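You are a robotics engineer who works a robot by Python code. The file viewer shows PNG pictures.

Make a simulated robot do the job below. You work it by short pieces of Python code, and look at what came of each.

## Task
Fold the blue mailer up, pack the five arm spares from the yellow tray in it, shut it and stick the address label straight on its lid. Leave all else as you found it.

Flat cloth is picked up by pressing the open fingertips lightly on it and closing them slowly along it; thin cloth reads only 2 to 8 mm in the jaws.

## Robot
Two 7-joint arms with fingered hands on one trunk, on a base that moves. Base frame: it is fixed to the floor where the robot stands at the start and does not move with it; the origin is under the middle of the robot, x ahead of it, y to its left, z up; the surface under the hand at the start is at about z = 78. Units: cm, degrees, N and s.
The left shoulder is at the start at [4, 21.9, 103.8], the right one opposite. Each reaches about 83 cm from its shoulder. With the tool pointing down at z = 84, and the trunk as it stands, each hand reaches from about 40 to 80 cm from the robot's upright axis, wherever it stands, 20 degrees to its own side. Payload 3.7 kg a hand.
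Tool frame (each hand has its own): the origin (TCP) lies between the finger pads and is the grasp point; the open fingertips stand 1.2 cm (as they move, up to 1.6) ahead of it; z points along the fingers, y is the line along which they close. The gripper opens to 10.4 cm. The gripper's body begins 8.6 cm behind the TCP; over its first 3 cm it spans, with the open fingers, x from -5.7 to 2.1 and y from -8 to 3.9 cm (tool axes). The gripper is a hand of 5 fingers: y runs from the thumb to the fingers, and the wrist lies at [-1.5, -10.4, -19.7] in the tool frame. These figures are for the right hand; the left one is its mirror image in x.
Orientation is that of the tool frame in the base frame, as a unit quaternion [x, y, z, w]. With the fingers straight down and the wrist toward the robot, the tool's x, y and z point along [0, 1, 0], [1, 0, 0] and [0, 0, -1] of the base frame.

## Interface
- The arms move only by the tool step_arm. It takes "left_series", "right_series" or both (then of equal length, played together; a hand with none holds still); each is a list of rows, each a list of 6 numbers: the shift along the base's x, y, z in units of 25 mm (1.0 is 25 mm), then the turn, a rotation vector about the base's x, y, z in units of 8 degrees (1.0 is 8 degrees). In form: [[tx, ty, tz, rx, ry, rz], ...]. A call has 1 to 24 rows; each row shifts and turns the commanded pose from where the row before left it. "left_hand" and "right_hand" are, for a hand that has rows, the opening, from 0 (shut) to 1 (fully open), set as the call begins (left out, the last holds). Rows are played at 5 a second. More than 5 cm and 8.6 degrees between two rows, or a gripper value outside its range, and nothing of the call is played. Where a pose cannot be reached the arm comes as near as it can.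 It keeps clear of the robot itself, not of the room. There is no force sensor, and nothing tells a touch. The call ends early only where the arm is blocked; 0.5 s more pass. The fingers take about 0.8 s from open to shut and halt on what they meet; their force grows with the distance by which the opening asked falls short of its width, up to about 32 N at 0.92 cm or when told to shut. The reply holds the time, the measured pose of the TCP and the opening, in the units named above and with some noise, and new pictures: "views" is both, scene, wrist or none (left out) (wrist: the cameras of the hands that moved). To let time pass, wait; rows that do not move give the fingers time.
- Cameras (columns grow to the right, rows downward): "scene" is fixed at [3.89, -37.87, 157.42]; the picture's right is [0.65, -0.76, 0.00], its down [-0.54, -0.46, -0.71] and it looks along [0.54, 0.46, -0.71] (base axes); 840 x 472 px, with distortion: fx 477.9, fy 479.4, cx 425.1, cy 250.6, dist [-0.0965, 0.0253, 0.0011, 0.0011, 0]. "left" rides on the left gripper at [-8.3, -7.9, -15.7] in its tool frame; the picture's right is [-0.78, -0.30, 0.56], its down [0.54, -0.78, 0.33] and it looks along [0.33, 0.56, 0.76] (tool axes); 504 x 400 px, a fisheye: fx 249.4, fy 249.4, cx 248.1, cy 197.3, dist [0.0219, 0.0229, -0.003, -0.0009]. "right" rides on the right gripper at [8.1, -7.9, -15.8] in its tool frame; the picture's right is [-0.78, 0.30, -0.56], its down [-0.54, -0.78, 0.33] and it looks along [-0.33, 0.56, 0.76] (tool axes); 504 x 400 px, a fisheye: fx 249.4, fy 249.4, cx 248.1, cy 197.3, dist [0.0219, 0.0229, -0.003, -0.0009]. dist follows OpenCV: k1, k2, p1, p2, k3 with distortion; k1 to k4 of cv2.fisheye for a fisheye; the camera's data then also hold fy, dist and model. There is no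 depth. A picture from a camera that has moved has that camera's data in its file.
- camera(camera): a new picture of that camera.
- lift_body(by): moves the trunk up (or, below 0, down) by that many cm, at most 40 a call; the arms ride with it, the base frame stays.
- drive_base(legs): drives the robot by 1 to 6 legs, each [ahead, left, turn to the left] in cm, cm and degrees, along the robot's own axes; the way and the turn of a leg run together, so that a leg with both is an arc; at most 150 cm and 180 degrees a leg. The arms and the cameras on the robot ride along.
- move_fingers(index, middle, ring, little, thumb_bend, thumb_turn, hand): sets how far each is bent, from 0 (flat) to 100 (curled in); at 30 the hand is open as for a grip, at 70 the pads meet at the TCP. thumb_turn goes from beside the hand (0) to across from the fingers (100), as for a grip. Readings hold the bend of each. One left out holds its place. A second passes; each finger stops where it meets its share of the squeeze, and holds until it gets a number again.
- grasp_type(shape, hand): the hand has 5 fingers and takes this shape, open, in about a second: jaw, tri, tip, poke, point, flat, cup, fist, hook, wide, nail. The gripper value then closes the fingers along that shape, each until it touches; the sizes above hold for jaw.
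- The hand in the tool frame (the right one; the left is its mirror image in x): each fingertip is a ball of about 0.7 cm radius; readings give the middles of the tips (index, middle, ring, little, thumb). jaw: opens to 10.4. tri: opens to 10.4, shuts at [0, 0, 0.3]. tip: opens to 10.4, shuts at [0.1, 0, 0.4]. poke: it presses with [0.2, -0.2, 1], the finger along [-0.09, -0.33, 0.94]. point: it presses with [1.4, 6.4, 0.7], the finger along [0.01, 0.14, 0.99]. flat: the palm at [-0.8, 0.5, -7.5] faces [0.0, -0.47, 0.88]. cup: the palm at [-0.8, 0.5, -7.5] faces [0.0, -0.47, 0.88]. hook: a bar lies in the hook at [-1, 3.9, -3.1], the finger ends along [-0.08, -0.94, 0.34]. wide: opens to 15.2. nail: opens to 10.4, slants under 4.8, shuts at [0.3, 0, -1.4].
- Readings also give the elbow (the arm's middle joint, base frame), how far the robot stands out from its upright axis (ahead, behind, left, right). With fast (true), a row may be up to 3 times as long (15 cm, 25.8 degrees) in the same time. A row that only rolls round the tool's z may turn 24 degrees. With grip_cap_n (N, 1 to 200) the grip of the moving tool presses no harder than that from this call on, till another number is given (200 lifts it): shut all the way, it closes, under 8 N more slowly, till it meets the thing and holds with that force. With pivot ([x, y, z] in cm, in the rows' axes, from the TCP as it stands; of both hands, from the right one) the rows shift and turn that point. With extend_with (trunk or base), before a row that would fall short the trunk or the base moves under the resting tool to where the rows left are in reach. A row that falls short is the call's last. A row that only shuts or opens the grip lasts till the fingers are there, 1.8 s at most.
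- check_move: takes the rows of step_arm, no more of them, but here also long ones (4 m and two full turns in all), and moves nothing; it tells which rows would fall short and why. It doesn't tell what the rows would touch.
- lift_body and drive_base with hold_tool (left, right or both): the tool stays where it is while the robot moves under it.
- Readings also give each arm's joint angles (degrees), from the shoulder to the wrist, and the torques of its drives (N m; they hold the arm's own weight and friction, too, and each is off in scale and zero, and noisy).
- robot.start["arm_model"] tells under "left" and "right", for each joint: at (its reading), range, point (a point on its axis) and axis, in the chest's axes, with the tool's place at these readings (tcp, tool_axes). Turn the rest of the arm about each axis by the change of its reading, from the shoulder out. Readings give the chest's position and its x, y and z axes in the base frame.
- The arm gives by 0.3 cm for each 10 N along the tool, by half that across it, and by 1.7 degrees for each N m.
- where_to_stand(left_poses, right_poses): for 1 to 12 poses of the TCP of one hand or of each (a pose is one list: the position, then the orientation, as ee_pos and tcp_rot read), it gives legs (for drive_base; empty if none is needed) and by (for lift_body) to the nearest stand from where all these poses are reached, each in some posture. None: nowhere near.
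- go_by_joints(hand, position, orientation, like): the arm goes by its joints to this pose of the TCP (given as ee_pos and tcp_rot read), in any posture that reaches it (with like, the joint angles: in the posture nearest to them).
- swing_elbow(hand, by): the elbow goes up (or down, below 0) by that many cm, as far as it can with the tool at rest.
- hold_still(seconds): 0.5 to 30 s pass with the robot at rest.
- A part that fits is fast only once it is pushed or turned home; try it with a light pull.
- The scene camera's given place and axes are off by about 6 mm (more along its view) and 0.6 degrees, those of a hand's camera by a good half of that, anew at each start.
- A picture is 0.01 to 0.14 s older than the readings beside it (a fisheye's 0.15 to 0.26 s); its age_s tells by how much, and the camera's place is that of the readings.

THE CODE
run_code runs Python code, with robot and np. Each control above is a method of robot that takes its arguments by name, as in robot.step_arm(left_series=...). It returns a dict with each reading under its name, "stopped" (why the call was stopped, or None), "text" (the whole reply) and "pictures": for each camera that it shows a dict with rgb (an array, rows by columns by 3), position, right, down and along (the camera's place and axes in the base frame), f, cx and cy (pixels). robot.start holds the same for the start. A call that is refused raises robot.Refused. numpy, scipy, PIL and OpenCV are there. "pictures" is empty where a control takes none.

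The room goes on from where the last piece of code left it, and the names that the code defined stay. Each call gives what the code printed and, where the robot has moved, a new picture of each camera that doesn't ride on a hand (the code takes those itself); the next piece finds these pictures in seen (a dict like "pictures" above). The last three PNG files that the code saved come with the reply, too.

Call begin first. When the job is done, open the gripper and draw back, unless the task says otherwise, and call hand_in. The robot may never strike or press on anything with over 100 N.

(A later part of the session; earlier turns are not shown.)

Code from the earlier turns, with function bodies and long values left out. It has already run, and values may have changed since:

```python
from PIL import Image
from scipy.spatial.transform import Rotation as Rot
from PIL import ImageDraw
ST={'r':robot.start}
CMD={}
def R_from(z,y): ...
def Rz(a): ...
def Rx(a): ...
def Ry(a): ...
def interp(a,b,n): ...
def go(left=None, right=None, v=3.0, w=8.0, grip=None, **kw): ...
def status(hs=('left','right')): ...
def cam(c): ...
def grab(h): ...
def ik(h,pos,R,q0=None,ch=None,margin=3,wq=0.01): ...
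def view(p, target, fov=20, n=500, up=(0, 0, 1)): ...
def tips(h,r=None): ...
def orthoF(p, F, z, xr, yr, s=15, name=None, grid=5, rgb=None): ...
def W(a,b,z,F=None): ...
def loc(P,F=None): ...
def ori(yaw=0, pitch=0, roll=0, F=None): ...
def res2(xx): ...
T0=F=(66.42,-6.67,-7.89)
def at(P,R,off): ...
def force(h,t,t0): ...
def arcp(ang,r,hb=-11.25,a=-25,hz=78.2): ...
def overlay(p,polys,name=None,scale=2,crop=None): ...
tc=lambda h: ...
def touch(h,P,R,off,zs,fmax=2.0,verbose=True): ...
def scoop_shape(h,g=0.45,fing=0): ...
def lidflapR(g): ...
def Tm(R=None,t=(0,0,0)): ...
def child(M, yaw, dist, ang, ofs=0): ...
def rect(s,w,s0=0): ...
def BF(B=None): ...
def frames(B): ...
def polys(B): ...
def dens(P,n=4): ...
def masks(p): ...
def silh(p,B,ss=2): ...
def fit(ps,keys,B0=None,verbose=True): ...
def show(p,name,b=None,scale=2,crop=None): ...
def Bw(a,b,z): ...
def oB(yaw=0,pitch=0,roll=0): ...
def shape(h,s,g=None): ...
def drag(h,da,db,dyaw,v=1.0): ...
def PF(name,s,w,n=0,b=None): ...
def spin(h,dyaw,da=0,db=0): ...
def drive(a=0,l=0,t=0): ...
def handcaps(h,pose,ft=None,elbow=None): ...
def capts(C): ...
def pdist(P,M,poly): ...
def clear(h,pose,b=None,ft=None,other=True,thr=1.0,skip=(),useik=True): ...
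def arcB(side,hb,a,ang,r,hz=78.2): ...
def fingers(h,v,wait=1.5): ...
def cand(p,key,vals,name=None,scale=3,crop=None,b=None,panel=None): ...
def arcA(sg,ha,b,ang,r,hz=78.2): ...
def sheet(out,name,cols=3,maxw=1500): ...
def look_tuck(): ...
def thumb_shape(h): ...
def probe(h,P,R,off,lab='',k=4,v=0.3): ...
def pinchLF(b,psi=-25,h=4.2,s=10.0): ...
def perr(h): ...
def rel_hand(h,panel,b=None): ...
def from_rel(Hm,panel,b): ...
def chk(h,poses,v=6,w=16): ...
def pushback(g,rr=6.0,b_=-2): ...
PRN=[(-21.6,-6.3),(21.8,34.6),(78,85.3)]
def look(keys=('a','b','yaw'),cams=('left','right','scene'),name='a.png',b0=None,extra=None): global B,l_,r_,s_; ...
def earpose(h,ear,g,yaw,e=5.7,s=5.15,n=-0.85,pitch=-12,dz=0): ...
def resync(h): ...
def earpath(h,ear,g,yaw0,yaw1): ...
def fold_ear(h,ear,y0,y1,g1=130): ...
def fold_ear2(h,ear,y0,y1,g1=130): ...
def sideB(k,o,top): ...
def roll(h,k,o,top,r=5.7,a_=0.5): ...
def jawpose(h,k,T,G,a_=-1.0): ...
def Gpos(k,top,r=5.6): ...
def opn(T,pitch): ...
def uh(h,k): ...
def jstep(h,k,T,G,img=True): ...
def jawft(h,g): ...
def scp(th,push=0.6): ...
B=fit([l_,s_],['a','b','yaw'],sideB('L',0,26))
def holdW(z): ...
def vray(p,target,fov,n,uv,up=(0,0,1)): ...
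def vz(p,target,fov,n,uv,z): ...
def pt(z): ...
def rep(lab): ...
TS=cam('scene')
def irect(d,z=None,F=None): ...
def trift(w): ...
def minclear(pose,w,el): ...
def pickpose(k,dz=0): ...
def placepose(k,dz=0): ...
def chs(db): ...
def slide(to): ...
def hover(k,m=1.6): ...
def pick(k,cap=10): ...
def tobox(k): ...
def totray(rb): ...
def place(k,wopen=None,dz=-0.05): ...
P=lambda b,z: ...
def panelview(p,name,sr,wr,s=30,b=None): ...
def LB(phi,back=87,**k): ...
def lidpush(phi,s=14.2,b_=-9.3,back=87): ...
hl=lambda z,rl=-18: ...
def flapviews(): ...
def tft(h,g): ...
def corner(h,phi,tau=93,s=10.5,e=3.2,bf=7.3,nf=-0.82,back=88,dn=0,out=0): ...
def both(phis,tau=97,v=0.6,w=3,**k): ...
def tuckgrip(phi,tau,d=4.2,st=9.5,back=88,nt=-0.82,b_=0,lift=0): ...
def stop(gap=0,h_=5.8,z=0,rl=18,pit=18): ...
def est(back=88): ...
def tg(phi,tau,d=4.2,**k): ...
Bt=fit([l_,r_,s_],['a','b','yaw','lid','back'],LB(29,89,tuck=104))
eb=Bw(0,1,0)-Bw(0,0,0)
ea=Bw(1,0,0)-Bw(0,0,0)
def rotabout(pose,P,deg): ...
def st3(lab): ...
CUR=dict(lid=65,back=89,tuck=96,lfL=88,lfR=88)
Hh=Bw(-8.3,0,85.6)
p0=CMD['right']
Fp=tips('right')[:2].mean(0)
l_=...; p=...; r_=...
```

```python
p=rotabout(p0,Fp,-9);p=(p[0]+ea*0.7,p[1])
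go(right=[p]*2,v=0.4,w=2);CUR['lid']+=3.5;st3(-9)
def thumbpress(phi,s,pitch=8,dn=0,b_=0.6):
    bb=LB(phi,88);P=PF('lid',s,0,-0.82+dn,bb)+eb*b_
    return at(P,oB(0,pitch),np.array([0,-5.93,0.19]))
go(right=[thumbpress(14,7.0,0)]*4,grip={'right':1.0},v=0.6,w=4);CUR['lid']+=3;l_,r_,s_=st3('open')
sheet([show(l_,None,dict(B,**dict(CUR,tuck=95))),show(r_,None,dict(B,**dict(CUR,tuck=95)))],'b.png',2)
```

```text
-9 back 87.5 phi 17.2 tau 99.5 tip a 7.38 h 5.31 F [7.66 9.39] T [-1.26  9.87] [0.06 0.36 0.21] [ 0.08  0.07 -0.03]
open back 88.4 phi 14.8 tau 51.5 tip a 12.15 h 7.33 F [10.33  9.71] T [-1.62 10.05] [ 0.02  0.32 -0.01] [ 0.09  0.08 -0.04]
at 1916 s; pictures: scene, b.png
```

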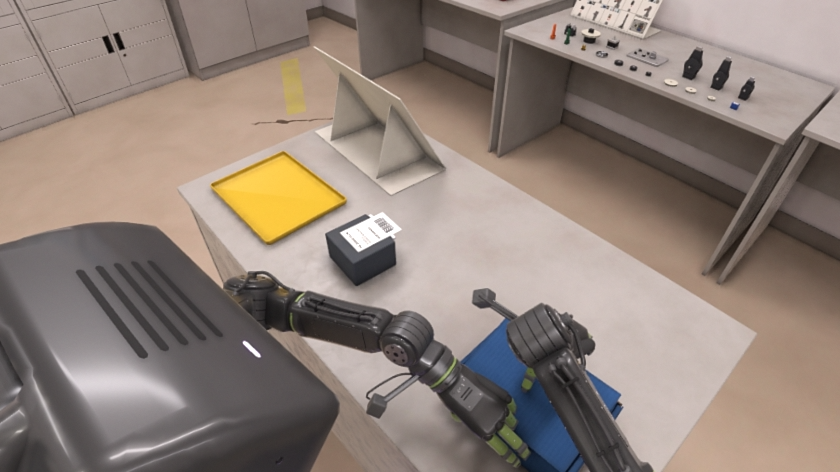

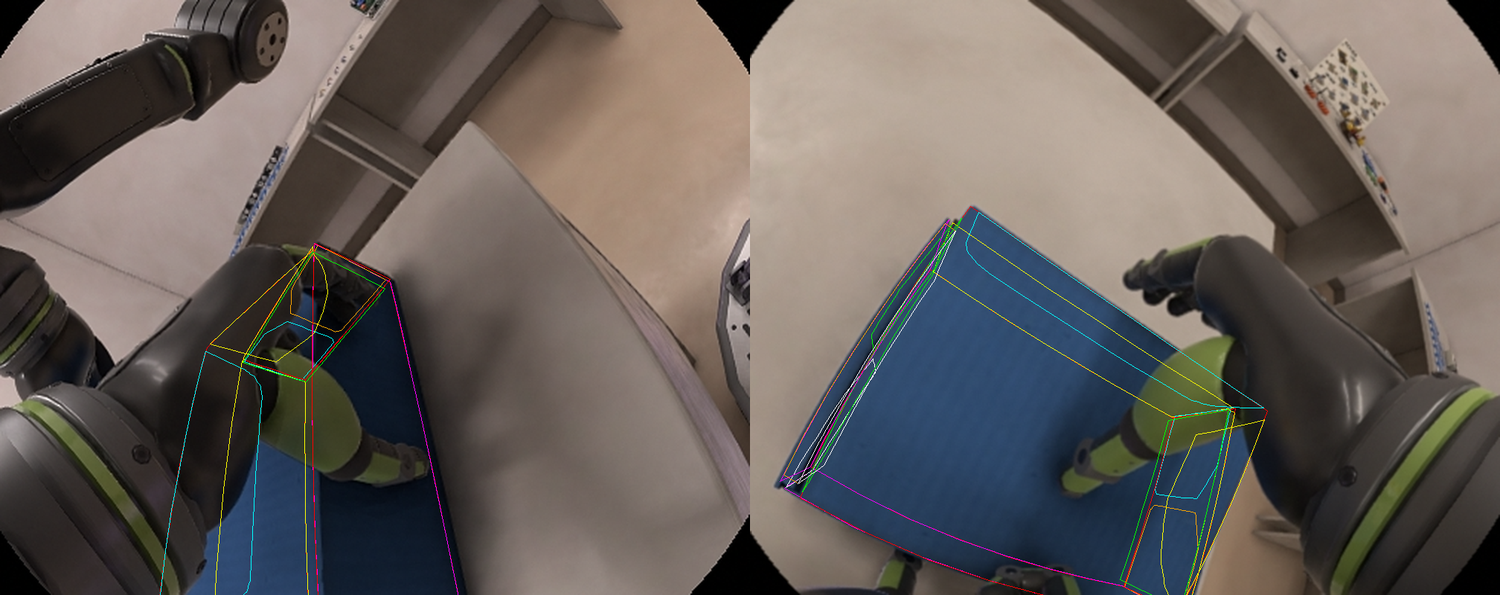

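```python
CUR['tuck']=92
for f in (10,6,3,0.5):
    go(right=[thumbpress(f,7.0+(14-f)*0.05,6)]*2,v=0.5,w=3);CUR['lid']=92-f;l_,r_,s_=st3(f)
CUR['tuck']=90
sheet([show(l_,None,dict(B,**CUR)),show(r_,None,dict(B,**CUR))],'b.png',2)
```

```text
10 back 88.4 phi 13.5 tau 32.6 tip a 13.20 h 8.80 F [10.6  10.57] T [-1.45  9.66] [0.01 0.36 0.06] [ 0.08  0.06 -0.03]
6 back 88.4 phi -1.3 tau -31.8 tip a 13.06 h 10.46 F [11.04 10.21] T [-1.36  9.45] [0.06 0.28 0.1 ] [ 0.09  0.06 -0.03]
3 back 88.4 phi -22.3 tau -76.2 tip a 10.09 h 6.97 F [11.22  9.9 ] T [-1.35  9.17] [0.05 0.39 0.2 ] [ 0.09  0.07 -0.03]
0.5 back 86.9 phi -26.9 tau -80.2 tip a 9.44 h 5.81 F [11.19  9.54] T [-1.31  8.76] [-0.12  0.29  0.17] [ 0.1   0.06 -0.03]
at 1927 s; pictures: scene, b.png
```

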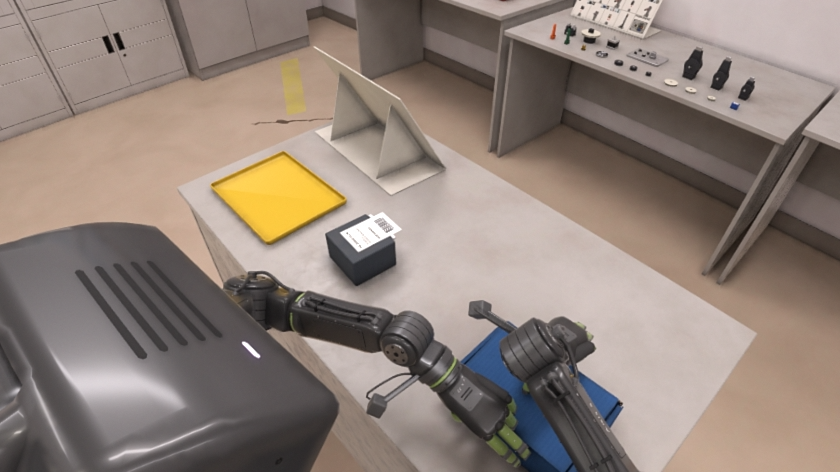

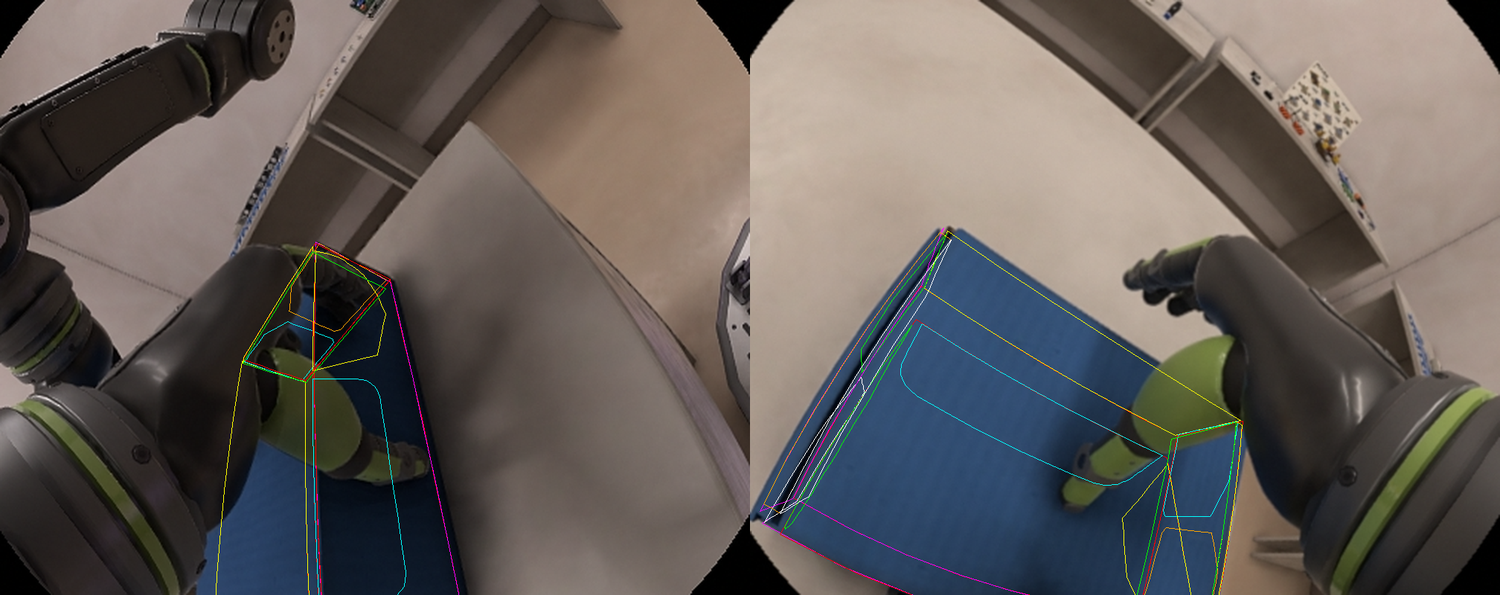

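```python
p0=CMD['right']
for dz in (0.3,0.6,0.9,1.2):
    go(right=[(p0[0]-[0,0,dz],p0[1])]*2,v=0.5)
    T=loc(tips('right')[4],BF());print(dz,(T-[0,0,78.2]).round(2),perr('right'),ST['r']['right_fingertips'][4])
CUR.update(lid=92,back=88,tuck=88)
r_=cam('right');show(r_,'b.png',dict(B,**CUR),3)
```

```text
0.3 [-1.11  0.73  8.38] [0.06 0.3  0.11] [-0.15, -6.58, -0.15]
0.6 [-1.01  0.99  8.03] [0.06 0.42 0.02] [0.01, -6.49, -0.19]
0.9 [-1.12  0.98  7.75] [-0.01  0.36  0.02] [0.01, -6.49, -0.19]
1.2 [-1.06  0.77  7.84] [0.13 0.39 0.4 ] [-0.09, -6.49, -0.18]
at 1933 s; pictures: scene, b.png
```

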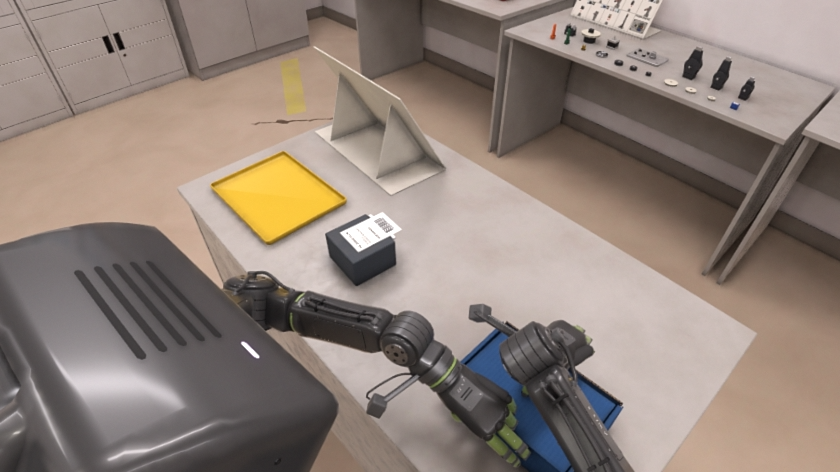

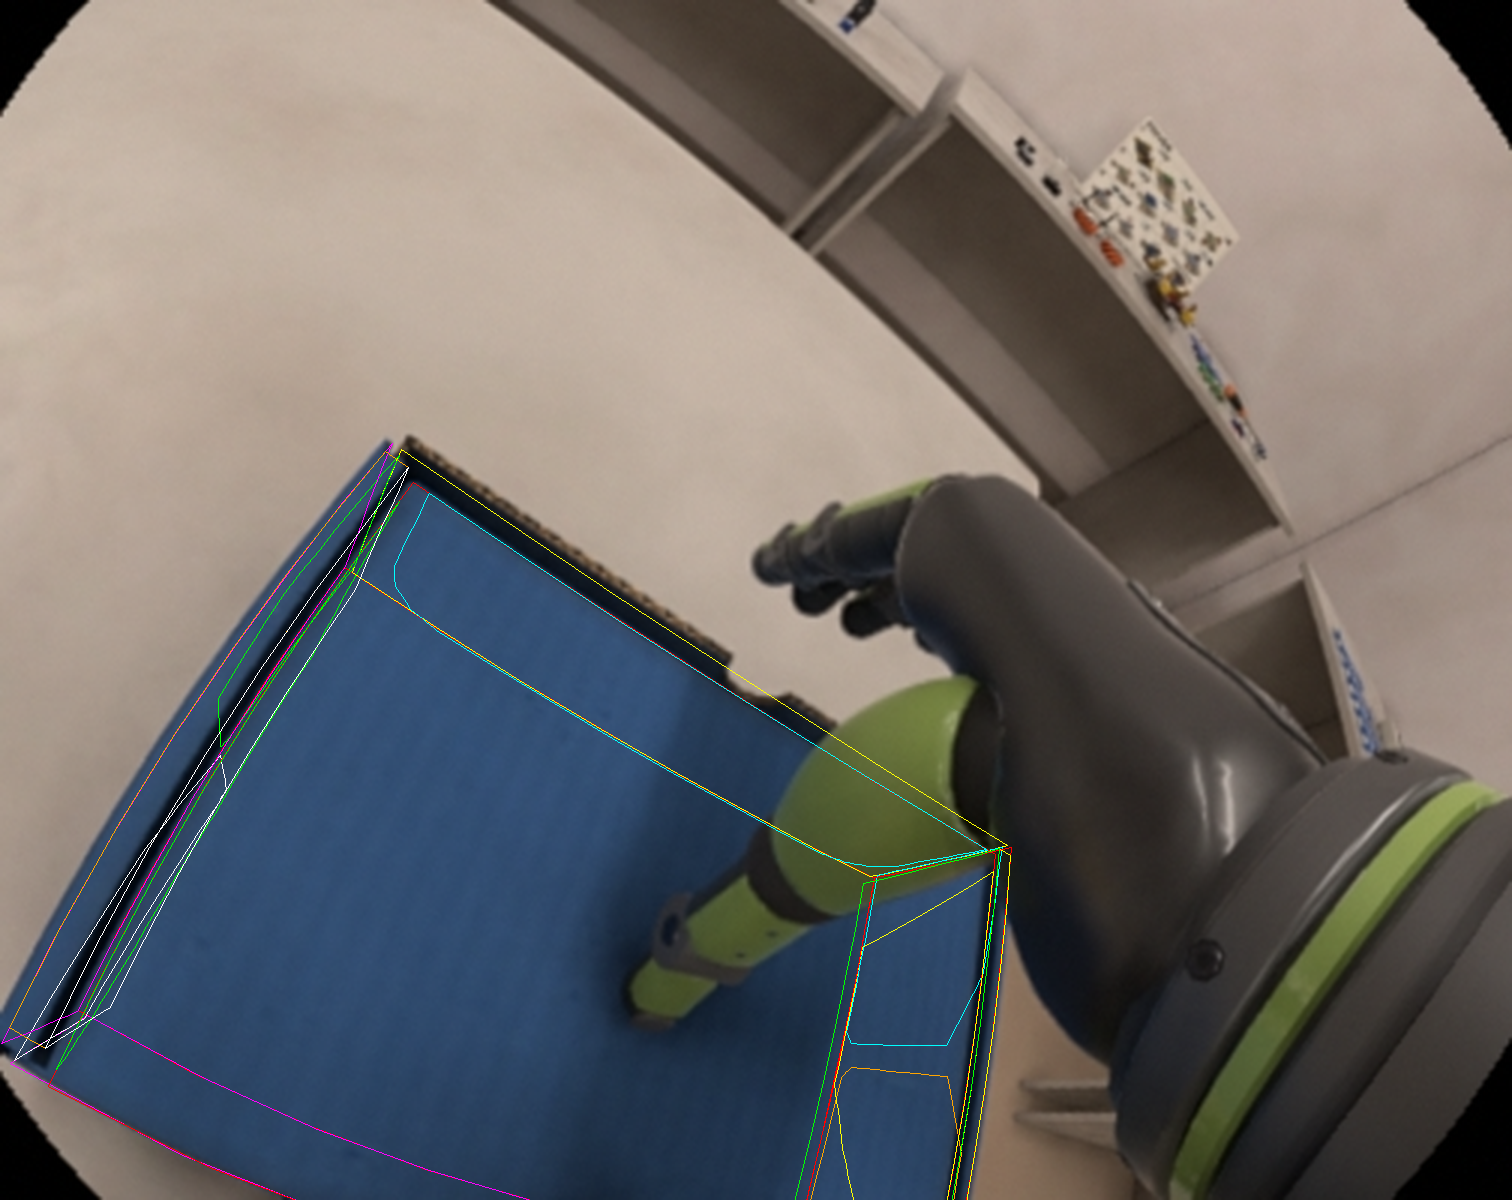

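```python
p0=CMD['right']
go(right=[(p0[0]+[0,0,1.5],p0[1]),(p0[0]+[0,0,4],p0[1])],v=0.5)
r1=grab('right')
go(left=stop(gap=3,z=2),v=1.5)
go(right=[(Bw(3,-10,97),oB(30,10))],v=2.5)
go(left=[(Bw(-12,12,88),oB(-90,30,10)),(Bw(6,20,88),oB(-90,55,0))],right=[(Bw(5,-16,94),oB(60,30)),(Bw(6,-20,88),oB(90,55))],v=2.5)
CUR.update(lid=92,back=88,tuck=88,front=88);B.update(CUR)
look(keys=('a','b','yaw'),name='b.png')
sheet([view(l_,Bw(2,11,85.5),40,750),view(r_,Bw(2,-11,85.5),40,750)],'a.png',2)
```

```text
TEXT: ['right hand out of reach, approached as far as the arm can: row 13 (row 13: the arm is stretched; short by 0.4 cm and 2.0 degrees)']
left pos [54.38 -6.08 87.88] err [ 0.17  0.02 -0.12] rerr [ 0.   0.  -0.2] q [46.2, 35.4, -36.2, 46.7, 141.3, -89.5, -98.0] elb [28.57, 17.09, 95.99] w 8.42 bend [38.0, 38.0, 95.0, 96.0, 37.0, 98.0]
right pos [ 51.41 -45.67  88.05] err [0.14 0.32 0.05] rerr [-0.9  0.3 -1.5] q [64.5, 21.4, -39.0, 8.7, 131.6, -108.2, -108.3] elb [26.03, -55.05, 101.72] w 10.34 bend [30.0, 30.0, 30.0, 31.0, 31.0, 97.0]
Traceback (most recent call last):
  File "code187", line 6, in <module>
    go(left=[(Bw(-12,12,88),oB(-90,30,10)),(Bw(6,20,88),oB(-90,55,0))],right=[(Bw(5,-16,94),oB(60,30)),(Bw(6,-20,88),oB(90,55))],v=2.5)
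    ~~^^^^^^^^^^^^^^^^^^^^^^^^^^^^^^^^^^^^^^^^^^^^^^^^^^^^^^^^^^^^^^^^^^^^^^^^^^^^^^^^^^^^^^^^^^^^^^^^^^^^^^^^^^^^^^^^^^^^^^^^^^^^^^^^^
  File "code3", line 61, in go
    return play(paths,grip,**kw)
  File "code5", line 19, in play
    raise RuntimeError('move ended early')
RuntimeError: move ended early
at 1942 s; pictures: scene
```

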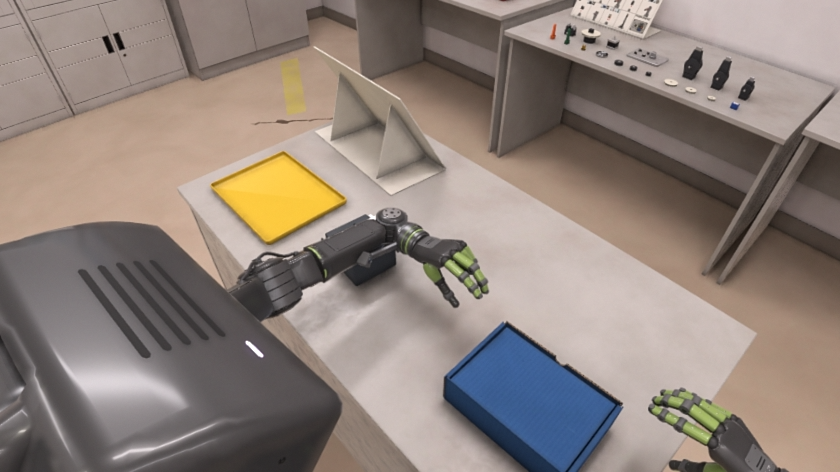

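```python
print(clear('left',CMD['left']),loc(ik('left',*CMD['left'])[3][4:]).round(1))
CUR.update(lid=92,back=88,tuck=88,front=88);B.update(CUR)
look(keys=('a','b','yaw'),name='b.png')
sheet([view(l_,Bw(2,11,85.5),40,750),view(r_,Bw(2,-11,85.5),40,750)],'a.png',2)
pl,Rl=CMD['left']
go(left=[(pl+[0,0,6],Rl),(Bw(0,14,100),oB(-70,10))],right=(W(-16,-42,98),ori(60,20)),v=3)
s_=cam('scene')
sheet([orthoF(p,T0,85.2,(-24,-3),(19,38),36) for p in (TS,s_)],'c.png',2)
```

```text
[('PRINTER', 'wj', -0.1)] [[-31.5  19.9  93.6]
 [-11.9  21.1  90.7]
 [-11.5  15.6  90.8]]
fit {'a': -17.13, 'b': -21.38, 'yaw': 4.04} 910 677
at 1946 s; pictures: scene, b.png, a.png, c.png
```

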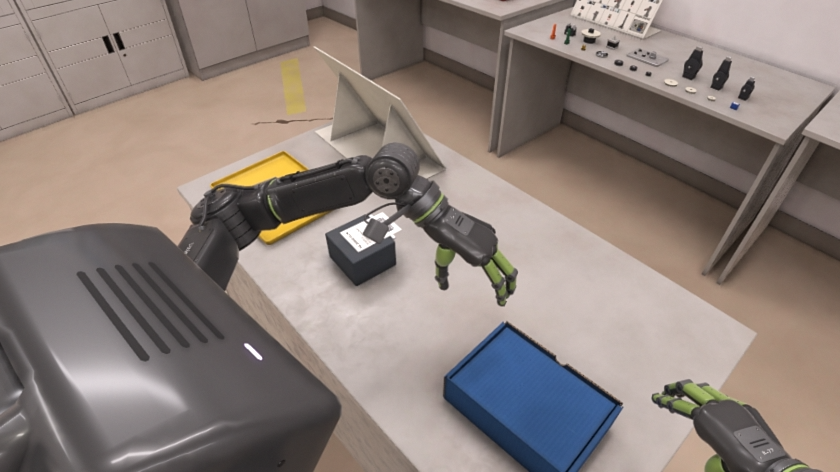

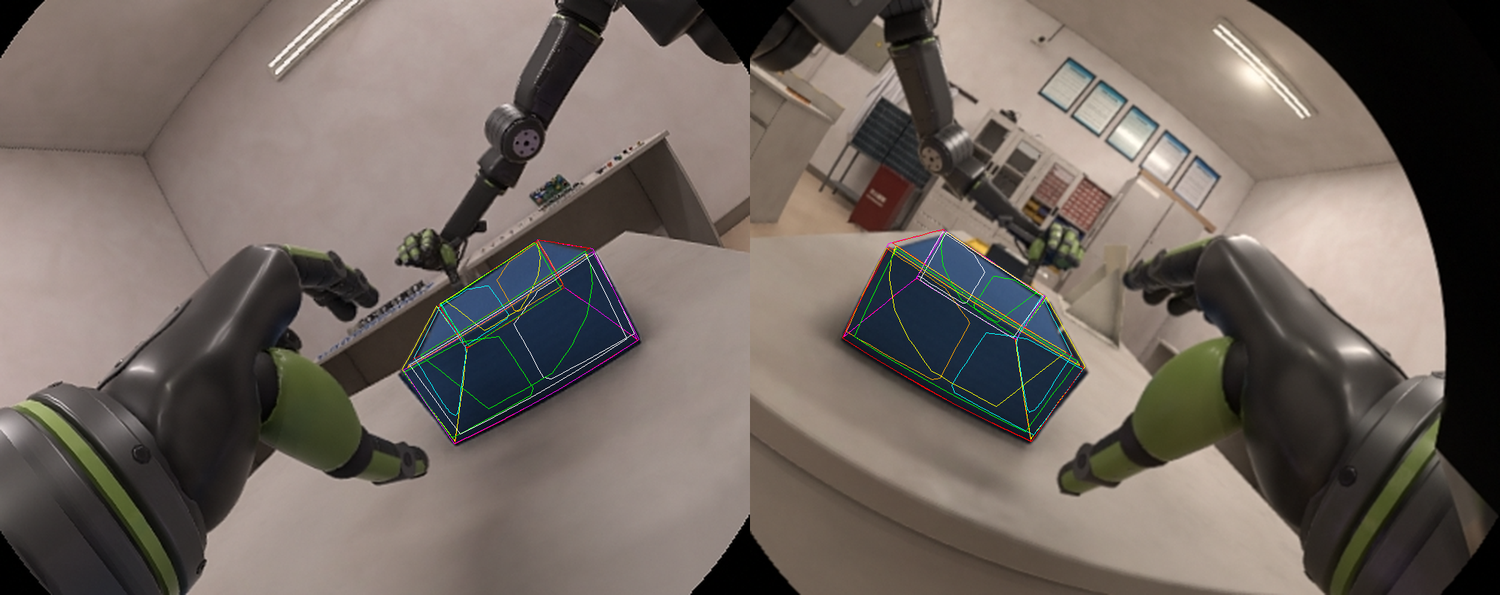

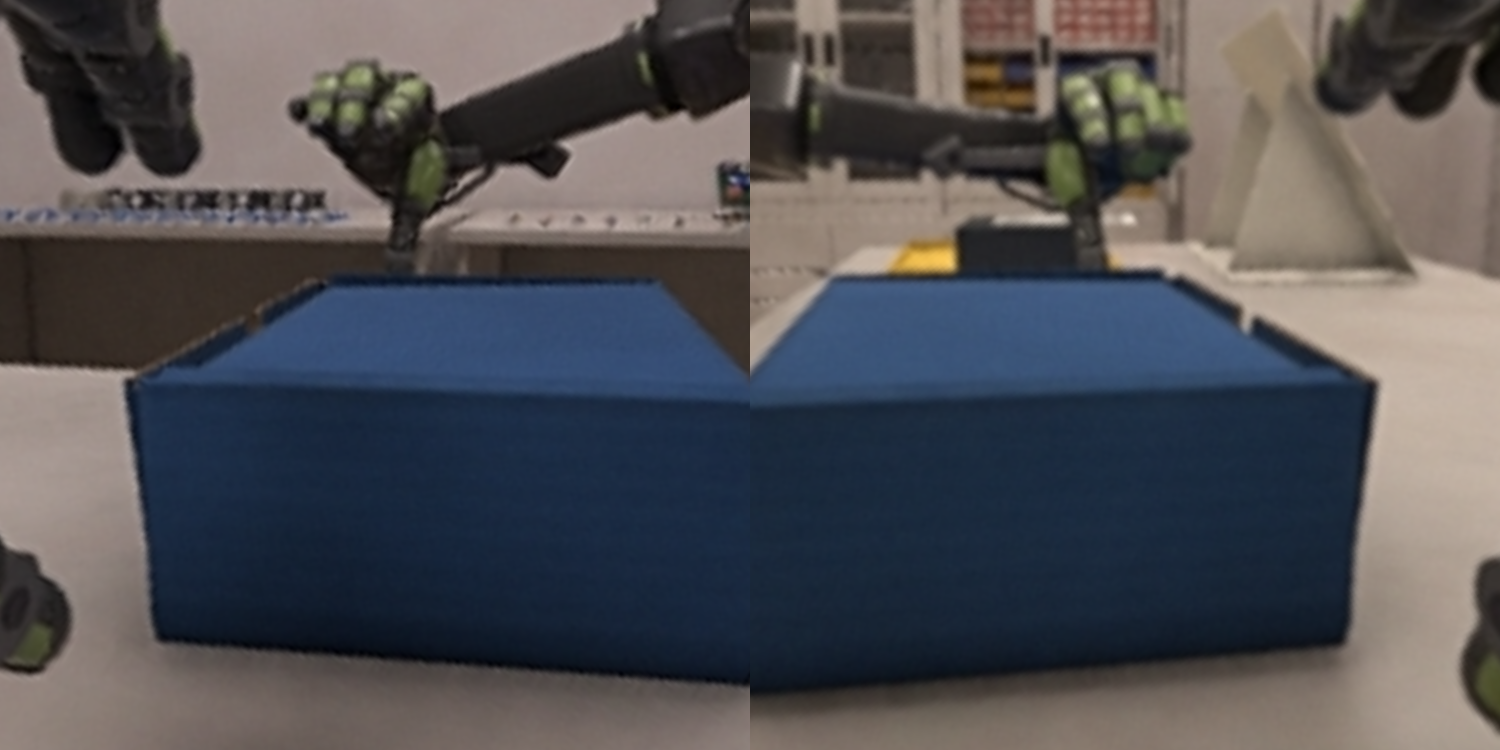

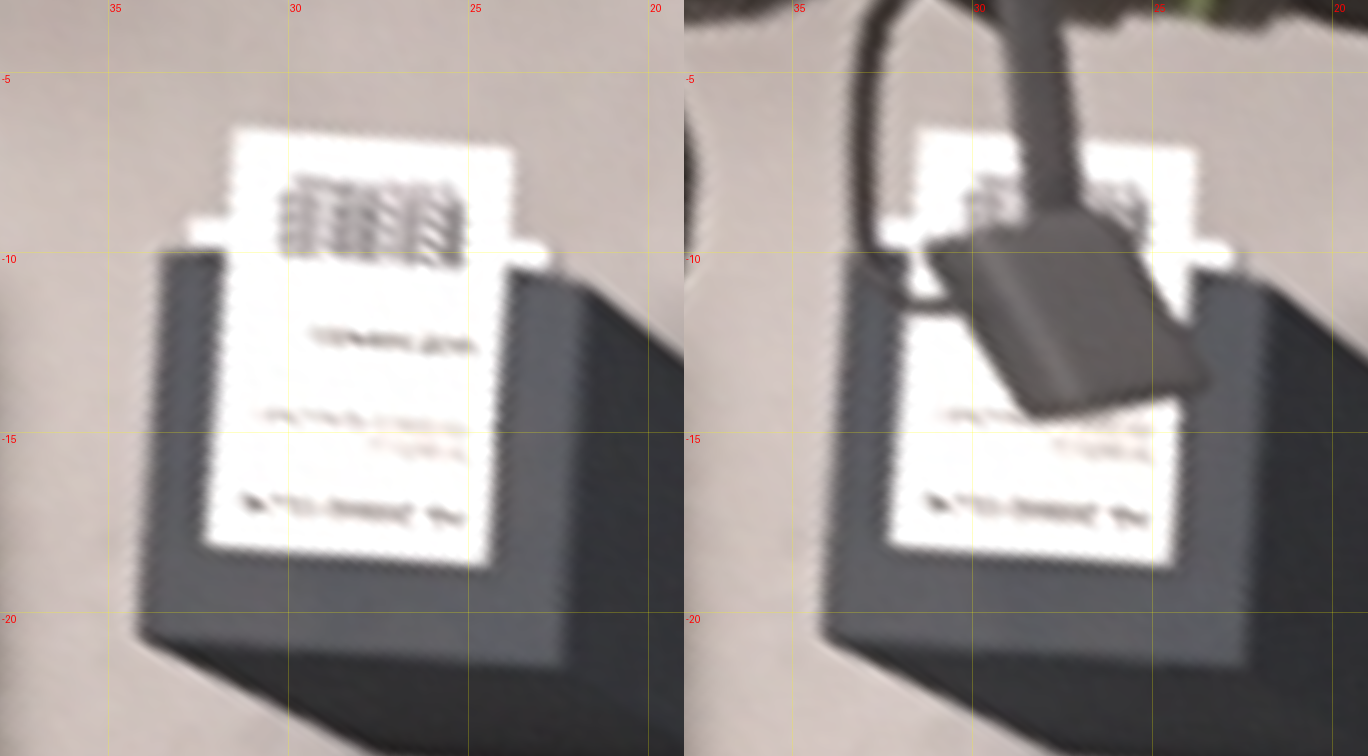

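```python
status()
def oTU(head,tilt=0,roll=0,F=None):
    # thumb on top, fingers below, pointing along heading; tilt>0 points it down, roll about the heading
    F=F or T0
    return Rz(F[2]+head)*Rx(roll)*Ry(tilt)*R_from([1,0,0],[0,0,-1])
print(PRN)
print(oTU(90).as_matrix().round(2))
for lab,V in (('top',(W(-8,36,93),ori(20))),('TU90',(W(-8,16,87),oTU(90))),('TU90 pinch',(W(-8,27.6,85.2),oTU(90))),('TU70',(W(-8,16,90),oTU(70,20)))):
    for q0 in (None,[60,10,-70,50,10,-80,-40]):
        q=ik('left',*V,q0=q0);print(lab,q[0].round(),round(q[1],1),round(q[2],1),loc(q[3][3]).round())
    print('  ',clear('left',V))
```

```text
left pos [ 47.51 -11.37 100.02] err [0.05 0.16 0.02] rerr [-0.1 -0.2  0. ] q [69.3, 53.6, -54.1, 108.2, 96.6, -66.1, -16.6] elb [28.37, 24.18, 107.21] w 8.42 bend [38.0, 38.0, 95.0, 96.0, 37.0, 98.0]
right pos [ 44.76 -45.9   98.31] err [-0.05  0.18  0.31] rerr [-0.   0.1 -0. ] q [55.5, 64.3, -45.5, 105.1, 106.2, -54.9, -31.6] elb [8.96, -70.23, 105.89] w 10.34 bend [30.0, 30.0, 30.0, 31.0, 31.0, 97.0]
[(-21.6, -6.3), (21.8, 34.6), (78, 85.3)]
[[ 0.99  0.    0.14]
 [-0.14  0.    0.99]
 [ 0.   -1.    0.  ]]
top [ 67.  65. -54.  63.  65. -63.  16.] 0.0 0.0 [-47.  29. 109.]
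top [ 51.  53. -14.  63.  43. -76.   5.] 0.0 0.0 [-45.  26. 102.]
   []
TU90 [  79.   19. -103.   50.   49. -101.  -55.] 0.0 0.0 [-31.   9. 107.]
TU90 [  67.   18.  -72.   50.   20. -109.  -66.] 0.0 0.0 [-33.   9. 102.]
   []
TU90 pinch [ 76.  29. -99.  46.  43. -91. -63.] 0.0 0.0 [-33.  14. 106.]
TU90 pinch [ 65.  28. -72.  46.  20. -96. -72.] 0.0 0.0 [-35.  14. 102.]
   [('PRINTER', 'f0', -1.0), ('TABLE', 'f1', 0.5)]
TU70 [ 82.  38. -89.  78.  54. -96. -70.] 0.0 0.0 [-35.  19. 110.]
TU70 [  67.   35.  -64.   78.   37. -106.  -79.] 0.0 0.0 [-36.  18. 104.]
   []
at 1946 s; pictures: none, as the robot has not moved
```

```python
shape('left','tip',0.3)
V=(W(-9,36,94),ori(10))
go(left=[(W(-13,15,100),ori(-25)),V],v=3)
LA=grab('left');print(ST['r']['left_fingertips'],ST['r']['left_bend'],loc(LA['position']))
V2=(W(-9,10,93),oTU(90,45));V3=(W(-8,14,87),oTU(90,0))
way=[(W(-12,15,100),ori(-40)),(W(-10,6,98),ori(-90,-10)),V2,V3]
chk('left',way)
a=CMD['left']
for w_ in way:
    print([clear('left',q,thr=1) for q in interp(a,w_,3)]);a=w_
sheet([orthoF(LA,T0,85.2,(-24,-3),(19,38),39),Image.fromarray(view(LA,W(-13,28,85),50,819)[:, :741])],'a.png',2)
```

```text
[[0.04, 2.36, 0.46], [0.92, -0.41, -4.68], [2.46, -0.72, -5.5], [3.53, -0.71, -6.15], [-0.03, -2.42, 0.35]] [57.0, 93.0, 95.0, 96.0, 58.0, 100.0] [-15.01  26.37 110.15]
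every row is in reach
left fingertips at the last pose, as now bent (base frame): [[60.5, 8.8, 84.7], [60.7, 3.5, 87.4], [62.2, 2.5, 87.7], [63.2, 1.7, 87.8], [60.5, 8.6, 89.4]]
[[], [], []]
[[], [], []]
[[], [], []]
[[], [], []]
at 1953 s; pictures: scene, a.png
```

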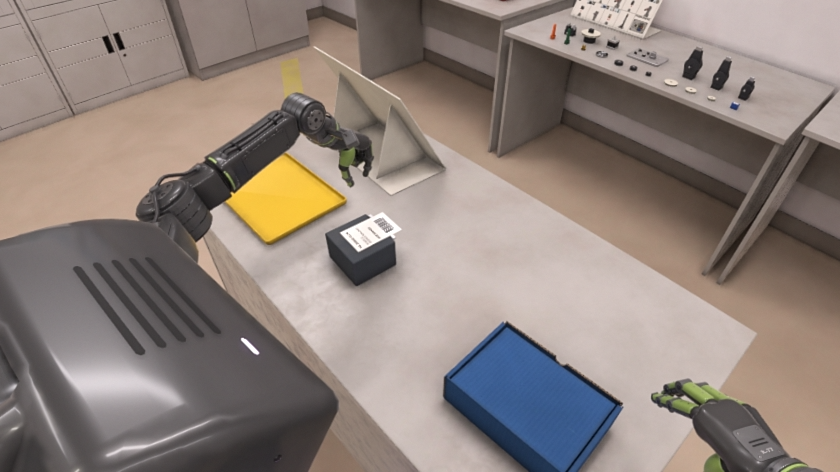

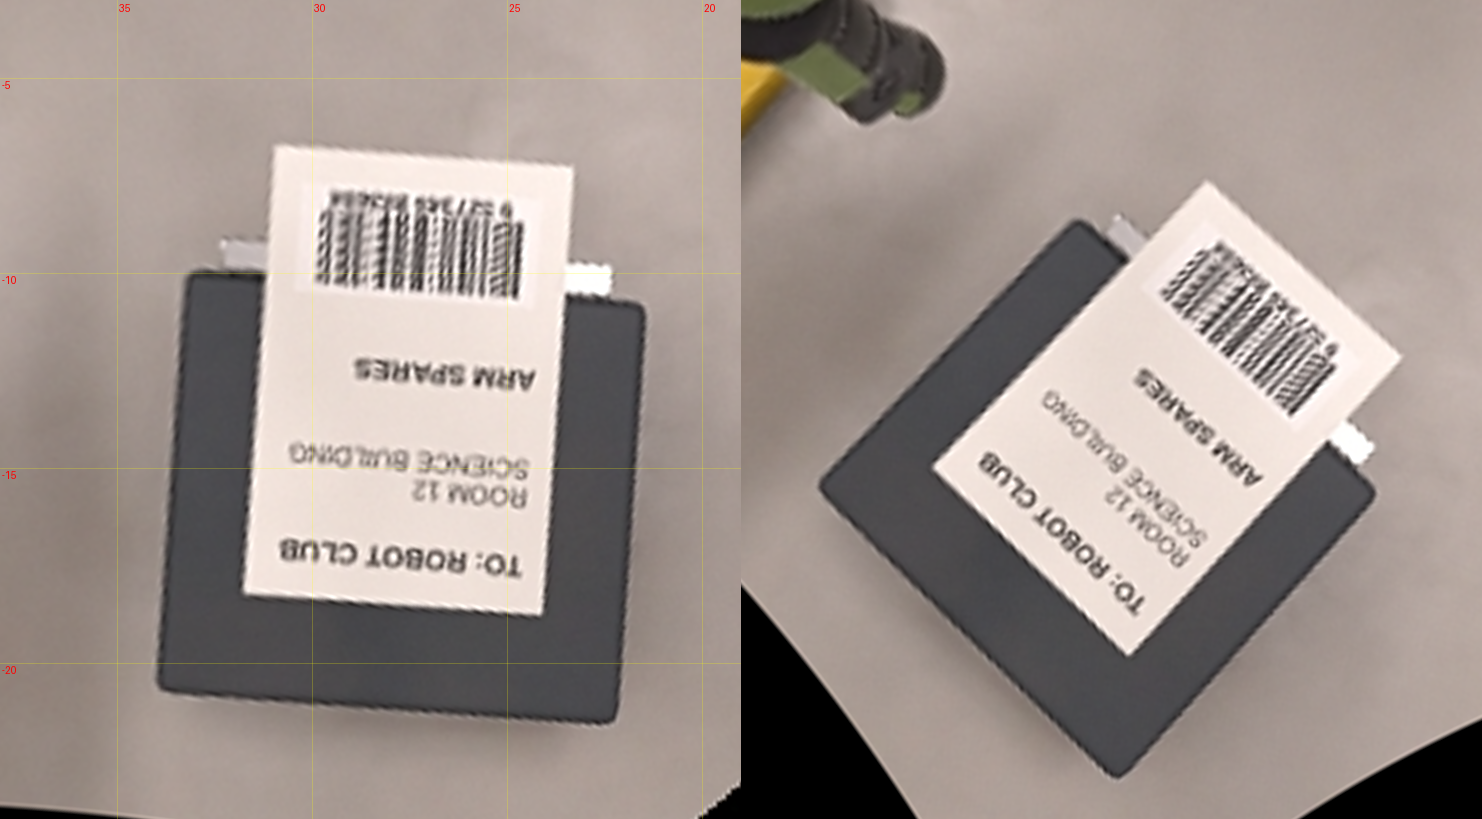

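```python
go(left=way[:3],v=3,w=8)
LB_=grab('left')
go(left=V3,v=2,w=6)
LC=grab('left');status(['left']);print(loc(LB_['position']),loc(LC['position']))
LAB=np.array([[-6.74,30.95],[-7.28,23.3],[-18.77,24.1],[-18.23,31.74]])
def labpoly(z):
    c=LA['position'];return np.array([c+(W(a,b,85.2)-c)*(z-c[2])/(85.2-c[2]) for a,b in list(LAB)+[LAB[0]]])
def vproj(p,target,fov,n,P):
    a=np.array(target,float)-p['position'];a/=np.linalg.norm(a);r=np.cross(a,(0,0,1));r/=np.linalg.norm(r);d=np.cross(a,r)
    Q=np.atleast_2d(P)-p['position'];t=np.tan(np.radians(fov/2));return np.c_[(Q@r/(Q@a)/t+1)/2*(n-1),(Q@d/(Q@a)/t+1)/2*(n-1)]
def vover(p,target,fov,n,pl,cols=('red','lime','cyan','yellow','magenta')):
    im=Image.fromarray(view(p,target,fov,n));d=ImageDraw.Draw(im)
    for i,P in enumerate(pl):
        uv=vproj(p,target,fov,n,P)
        if len(uv)>1: d.line([tuple(q) for q in uv],fill=cols[i%5])
        else: d.ellipse([uv[0,0]-2,uv[0,1]-2,uv[0,0]+2,uv[0,1]+2],fill=cols[i%5])
    return im
sheet([vover(p,W(-12,27,84.5),f,750,[labpoly(85.0),labpoly(85.6)]) for p,f in((LB_,36),(LC,36))],'a.png',2)
Image.fromarray(LC['rgb']).resize((1008,800)).save('b.png')
```

```text
left pos [60.67  8.34 86.99] err [ 0.25  0.04 -0.01] rerr [-0.1  0.2  0.1] q [77.7, 17.1, -99.2, 49.6, 46.0, -104.0, -55.0] elb [36.95, 6.12, 106.19] w 2.92 bend [57.0, 93.0, 95.0, 96.0, 58.0, 100.0]
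[-17.63   3.76 109.77] [-16.53  -2.21  94.49]
at 1961 s; pictures: scene, a.png, b.png
```

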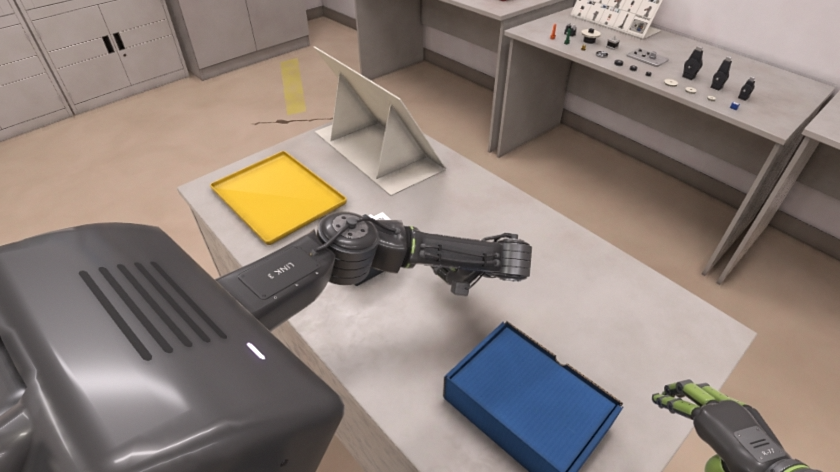

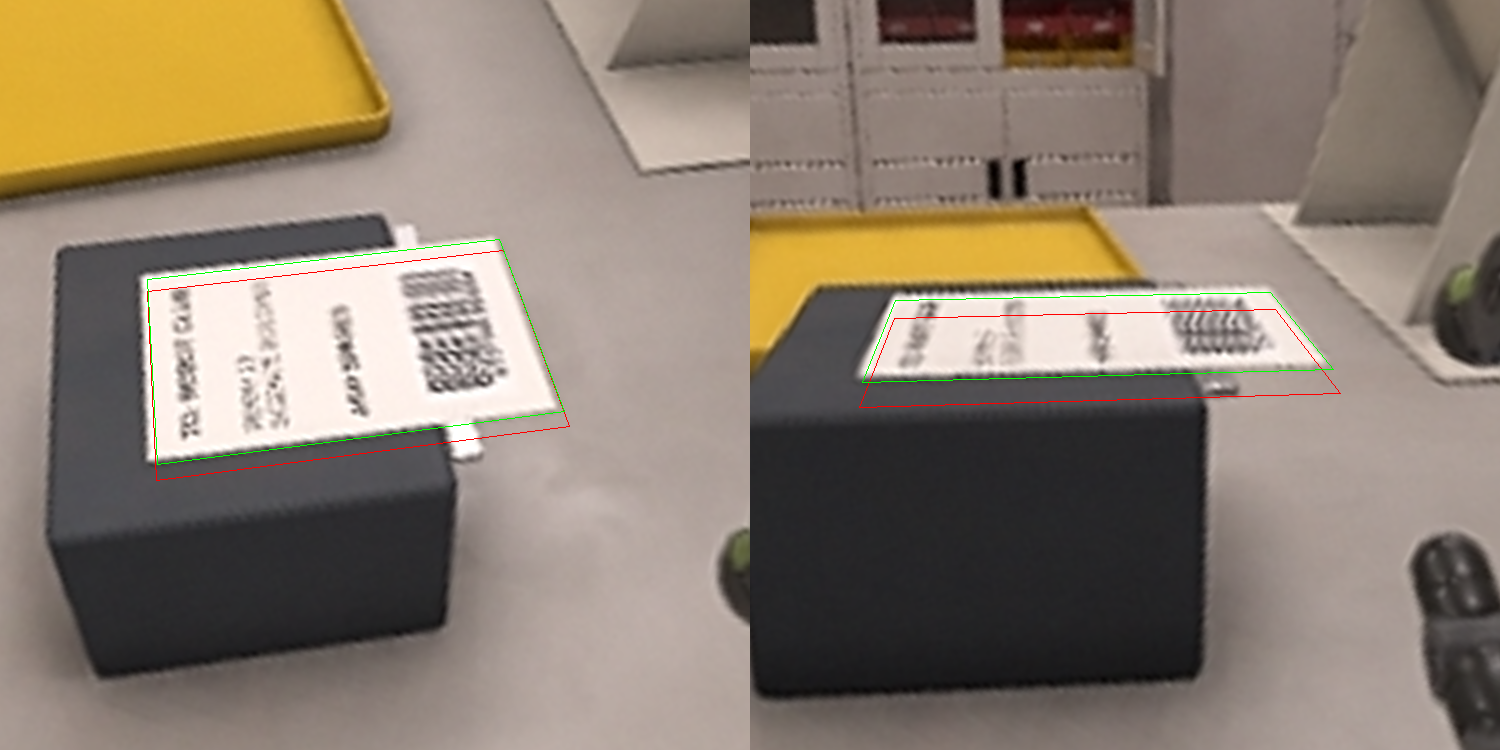

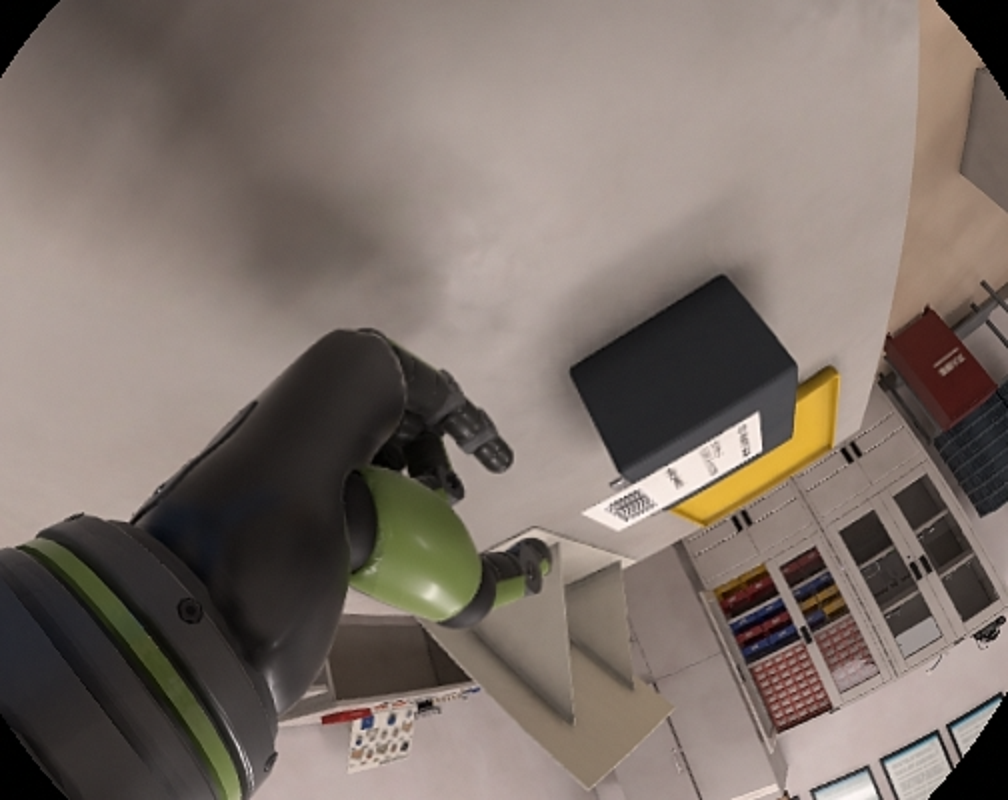

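```python
LP=labpoly(85.7);print(loc(LP).round(2))
PRN[0]=(-21.4,-10.3);PRN[1]=(21.6,33.9);PRN[2]=(78,85.7)
Lfar=(LP[0]+LP[1])/2;Ldir=(LP[2]+LP[3])/2-Lfar;LLEN=np.linalg.norm(Ldir);Ldir/=LLEN
RP=oTU(88);TO=np.array([0,0,0.4])
def lp(inn,db=0,dz=0): return at(Lfar+Ldir*inn+(W(0,db,dz)-W(0,0,0)),RP,TO)
print([clear('left',q,thr=0.2) for q in (lp(-1.8,-8),lp(-1.8,-4),lp(-1.8),lp(1.1))])
go(left=[lp(-1.8,-9),lp(-1.8)],v=1.5,grip={'left':0.25})
p=grab('left');print(perr('left'),loc(tips('left'))[[0,4]].round(2))
sheet([vover(p,Lfar,36,750,[LP]+[[t] for t in tips('left')[[0,4]]]),Image.fromarray(view(cam('scene'),Lfar,14,750))],'a.png',2)
```

```text
[[ -6.91  30.86  85.7 ]
 [ -7.43  23.36  85.7 ]
 [-18.69  24.15  85.7 ]
 [-18.17  31.63  85.7 ]
 [ -6.91  30.86  85.7 ]]
[[], [], [], [('PRINTER', 'f0', 0.2)]]
[0.18 0.05 0.04] [[-5.15 27.04 83.69]
 [-5.27 26.91 87.8 ]]
at 1966 s; pictures: scene, a.png
```

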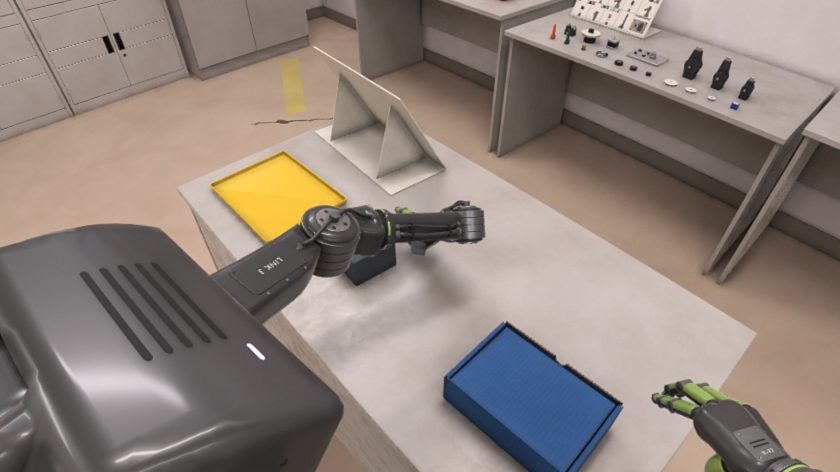

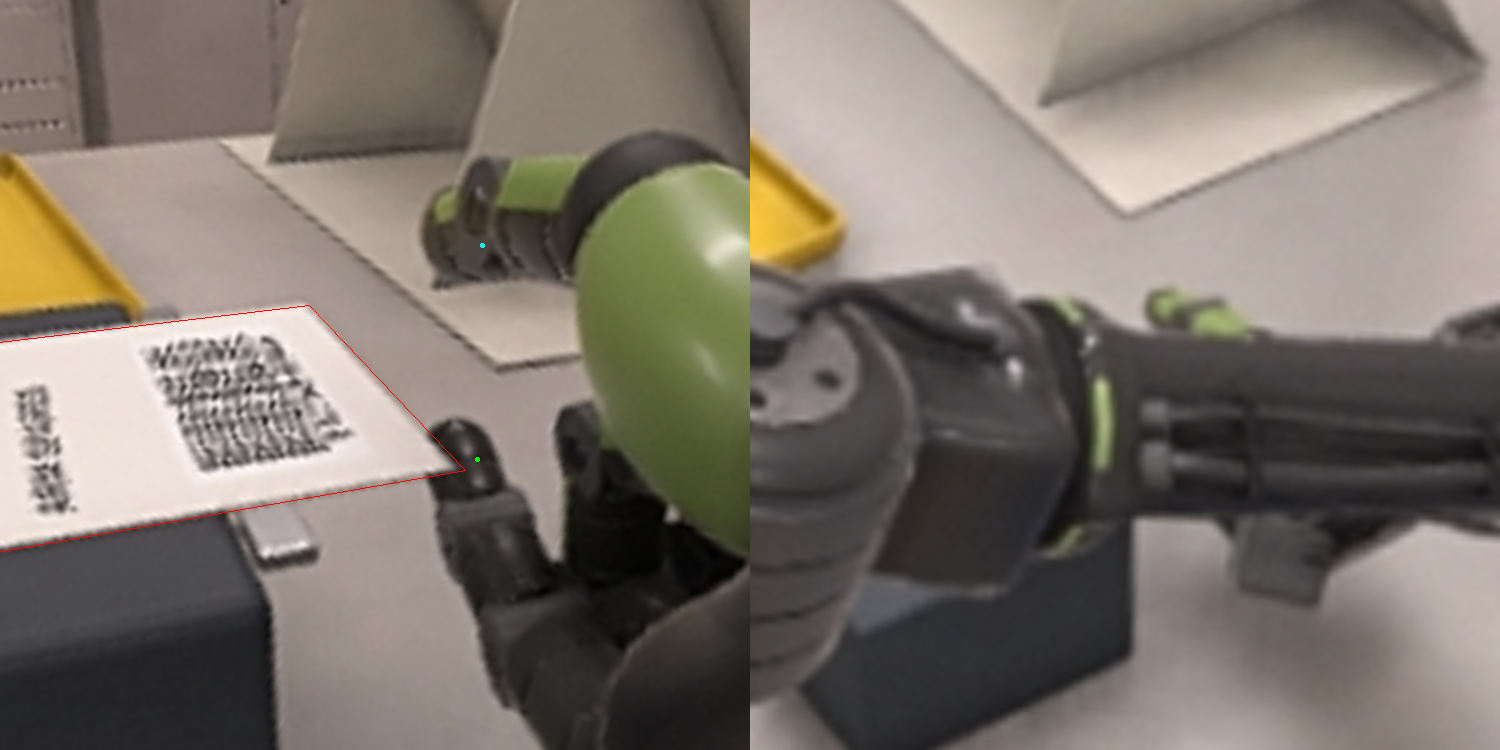

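```python
go(left=[lp(1.2)]*2,v=0.6)
p=grab('left');ims=[vover(p,Lfar+Ldir*2,36,750,[LP])];print(perr('left'),loc(tips('left'))[[0,4]].round(2))
go(left=[(None,None)]*4,grip={'left':0.1},grip_cap_n=8)
go(left=[(None,None)]*7,grip={'left':0.0},grip_cap_n=8)
p=grab('left');ims.append(vover(p,Lfar+Ldir*2,36,750,[LP]));print(perr('left'),loc(tips('left'))[[0,4]].round(2),ST['r']['left_grip_width'])
sheet(ims,'a.png',2)
```

```text
[ 0.01  0.08 -0.09] [[-8.31 27.26 83.56]
 [-8.43 27.13 87.67]]
[ 0.01  0.07 -0.08] [[-8.57 27.26 85.07]
 [-8.44 27.15 86.09]] 0.0
at 1974 s; pictures: scene, a.png
```

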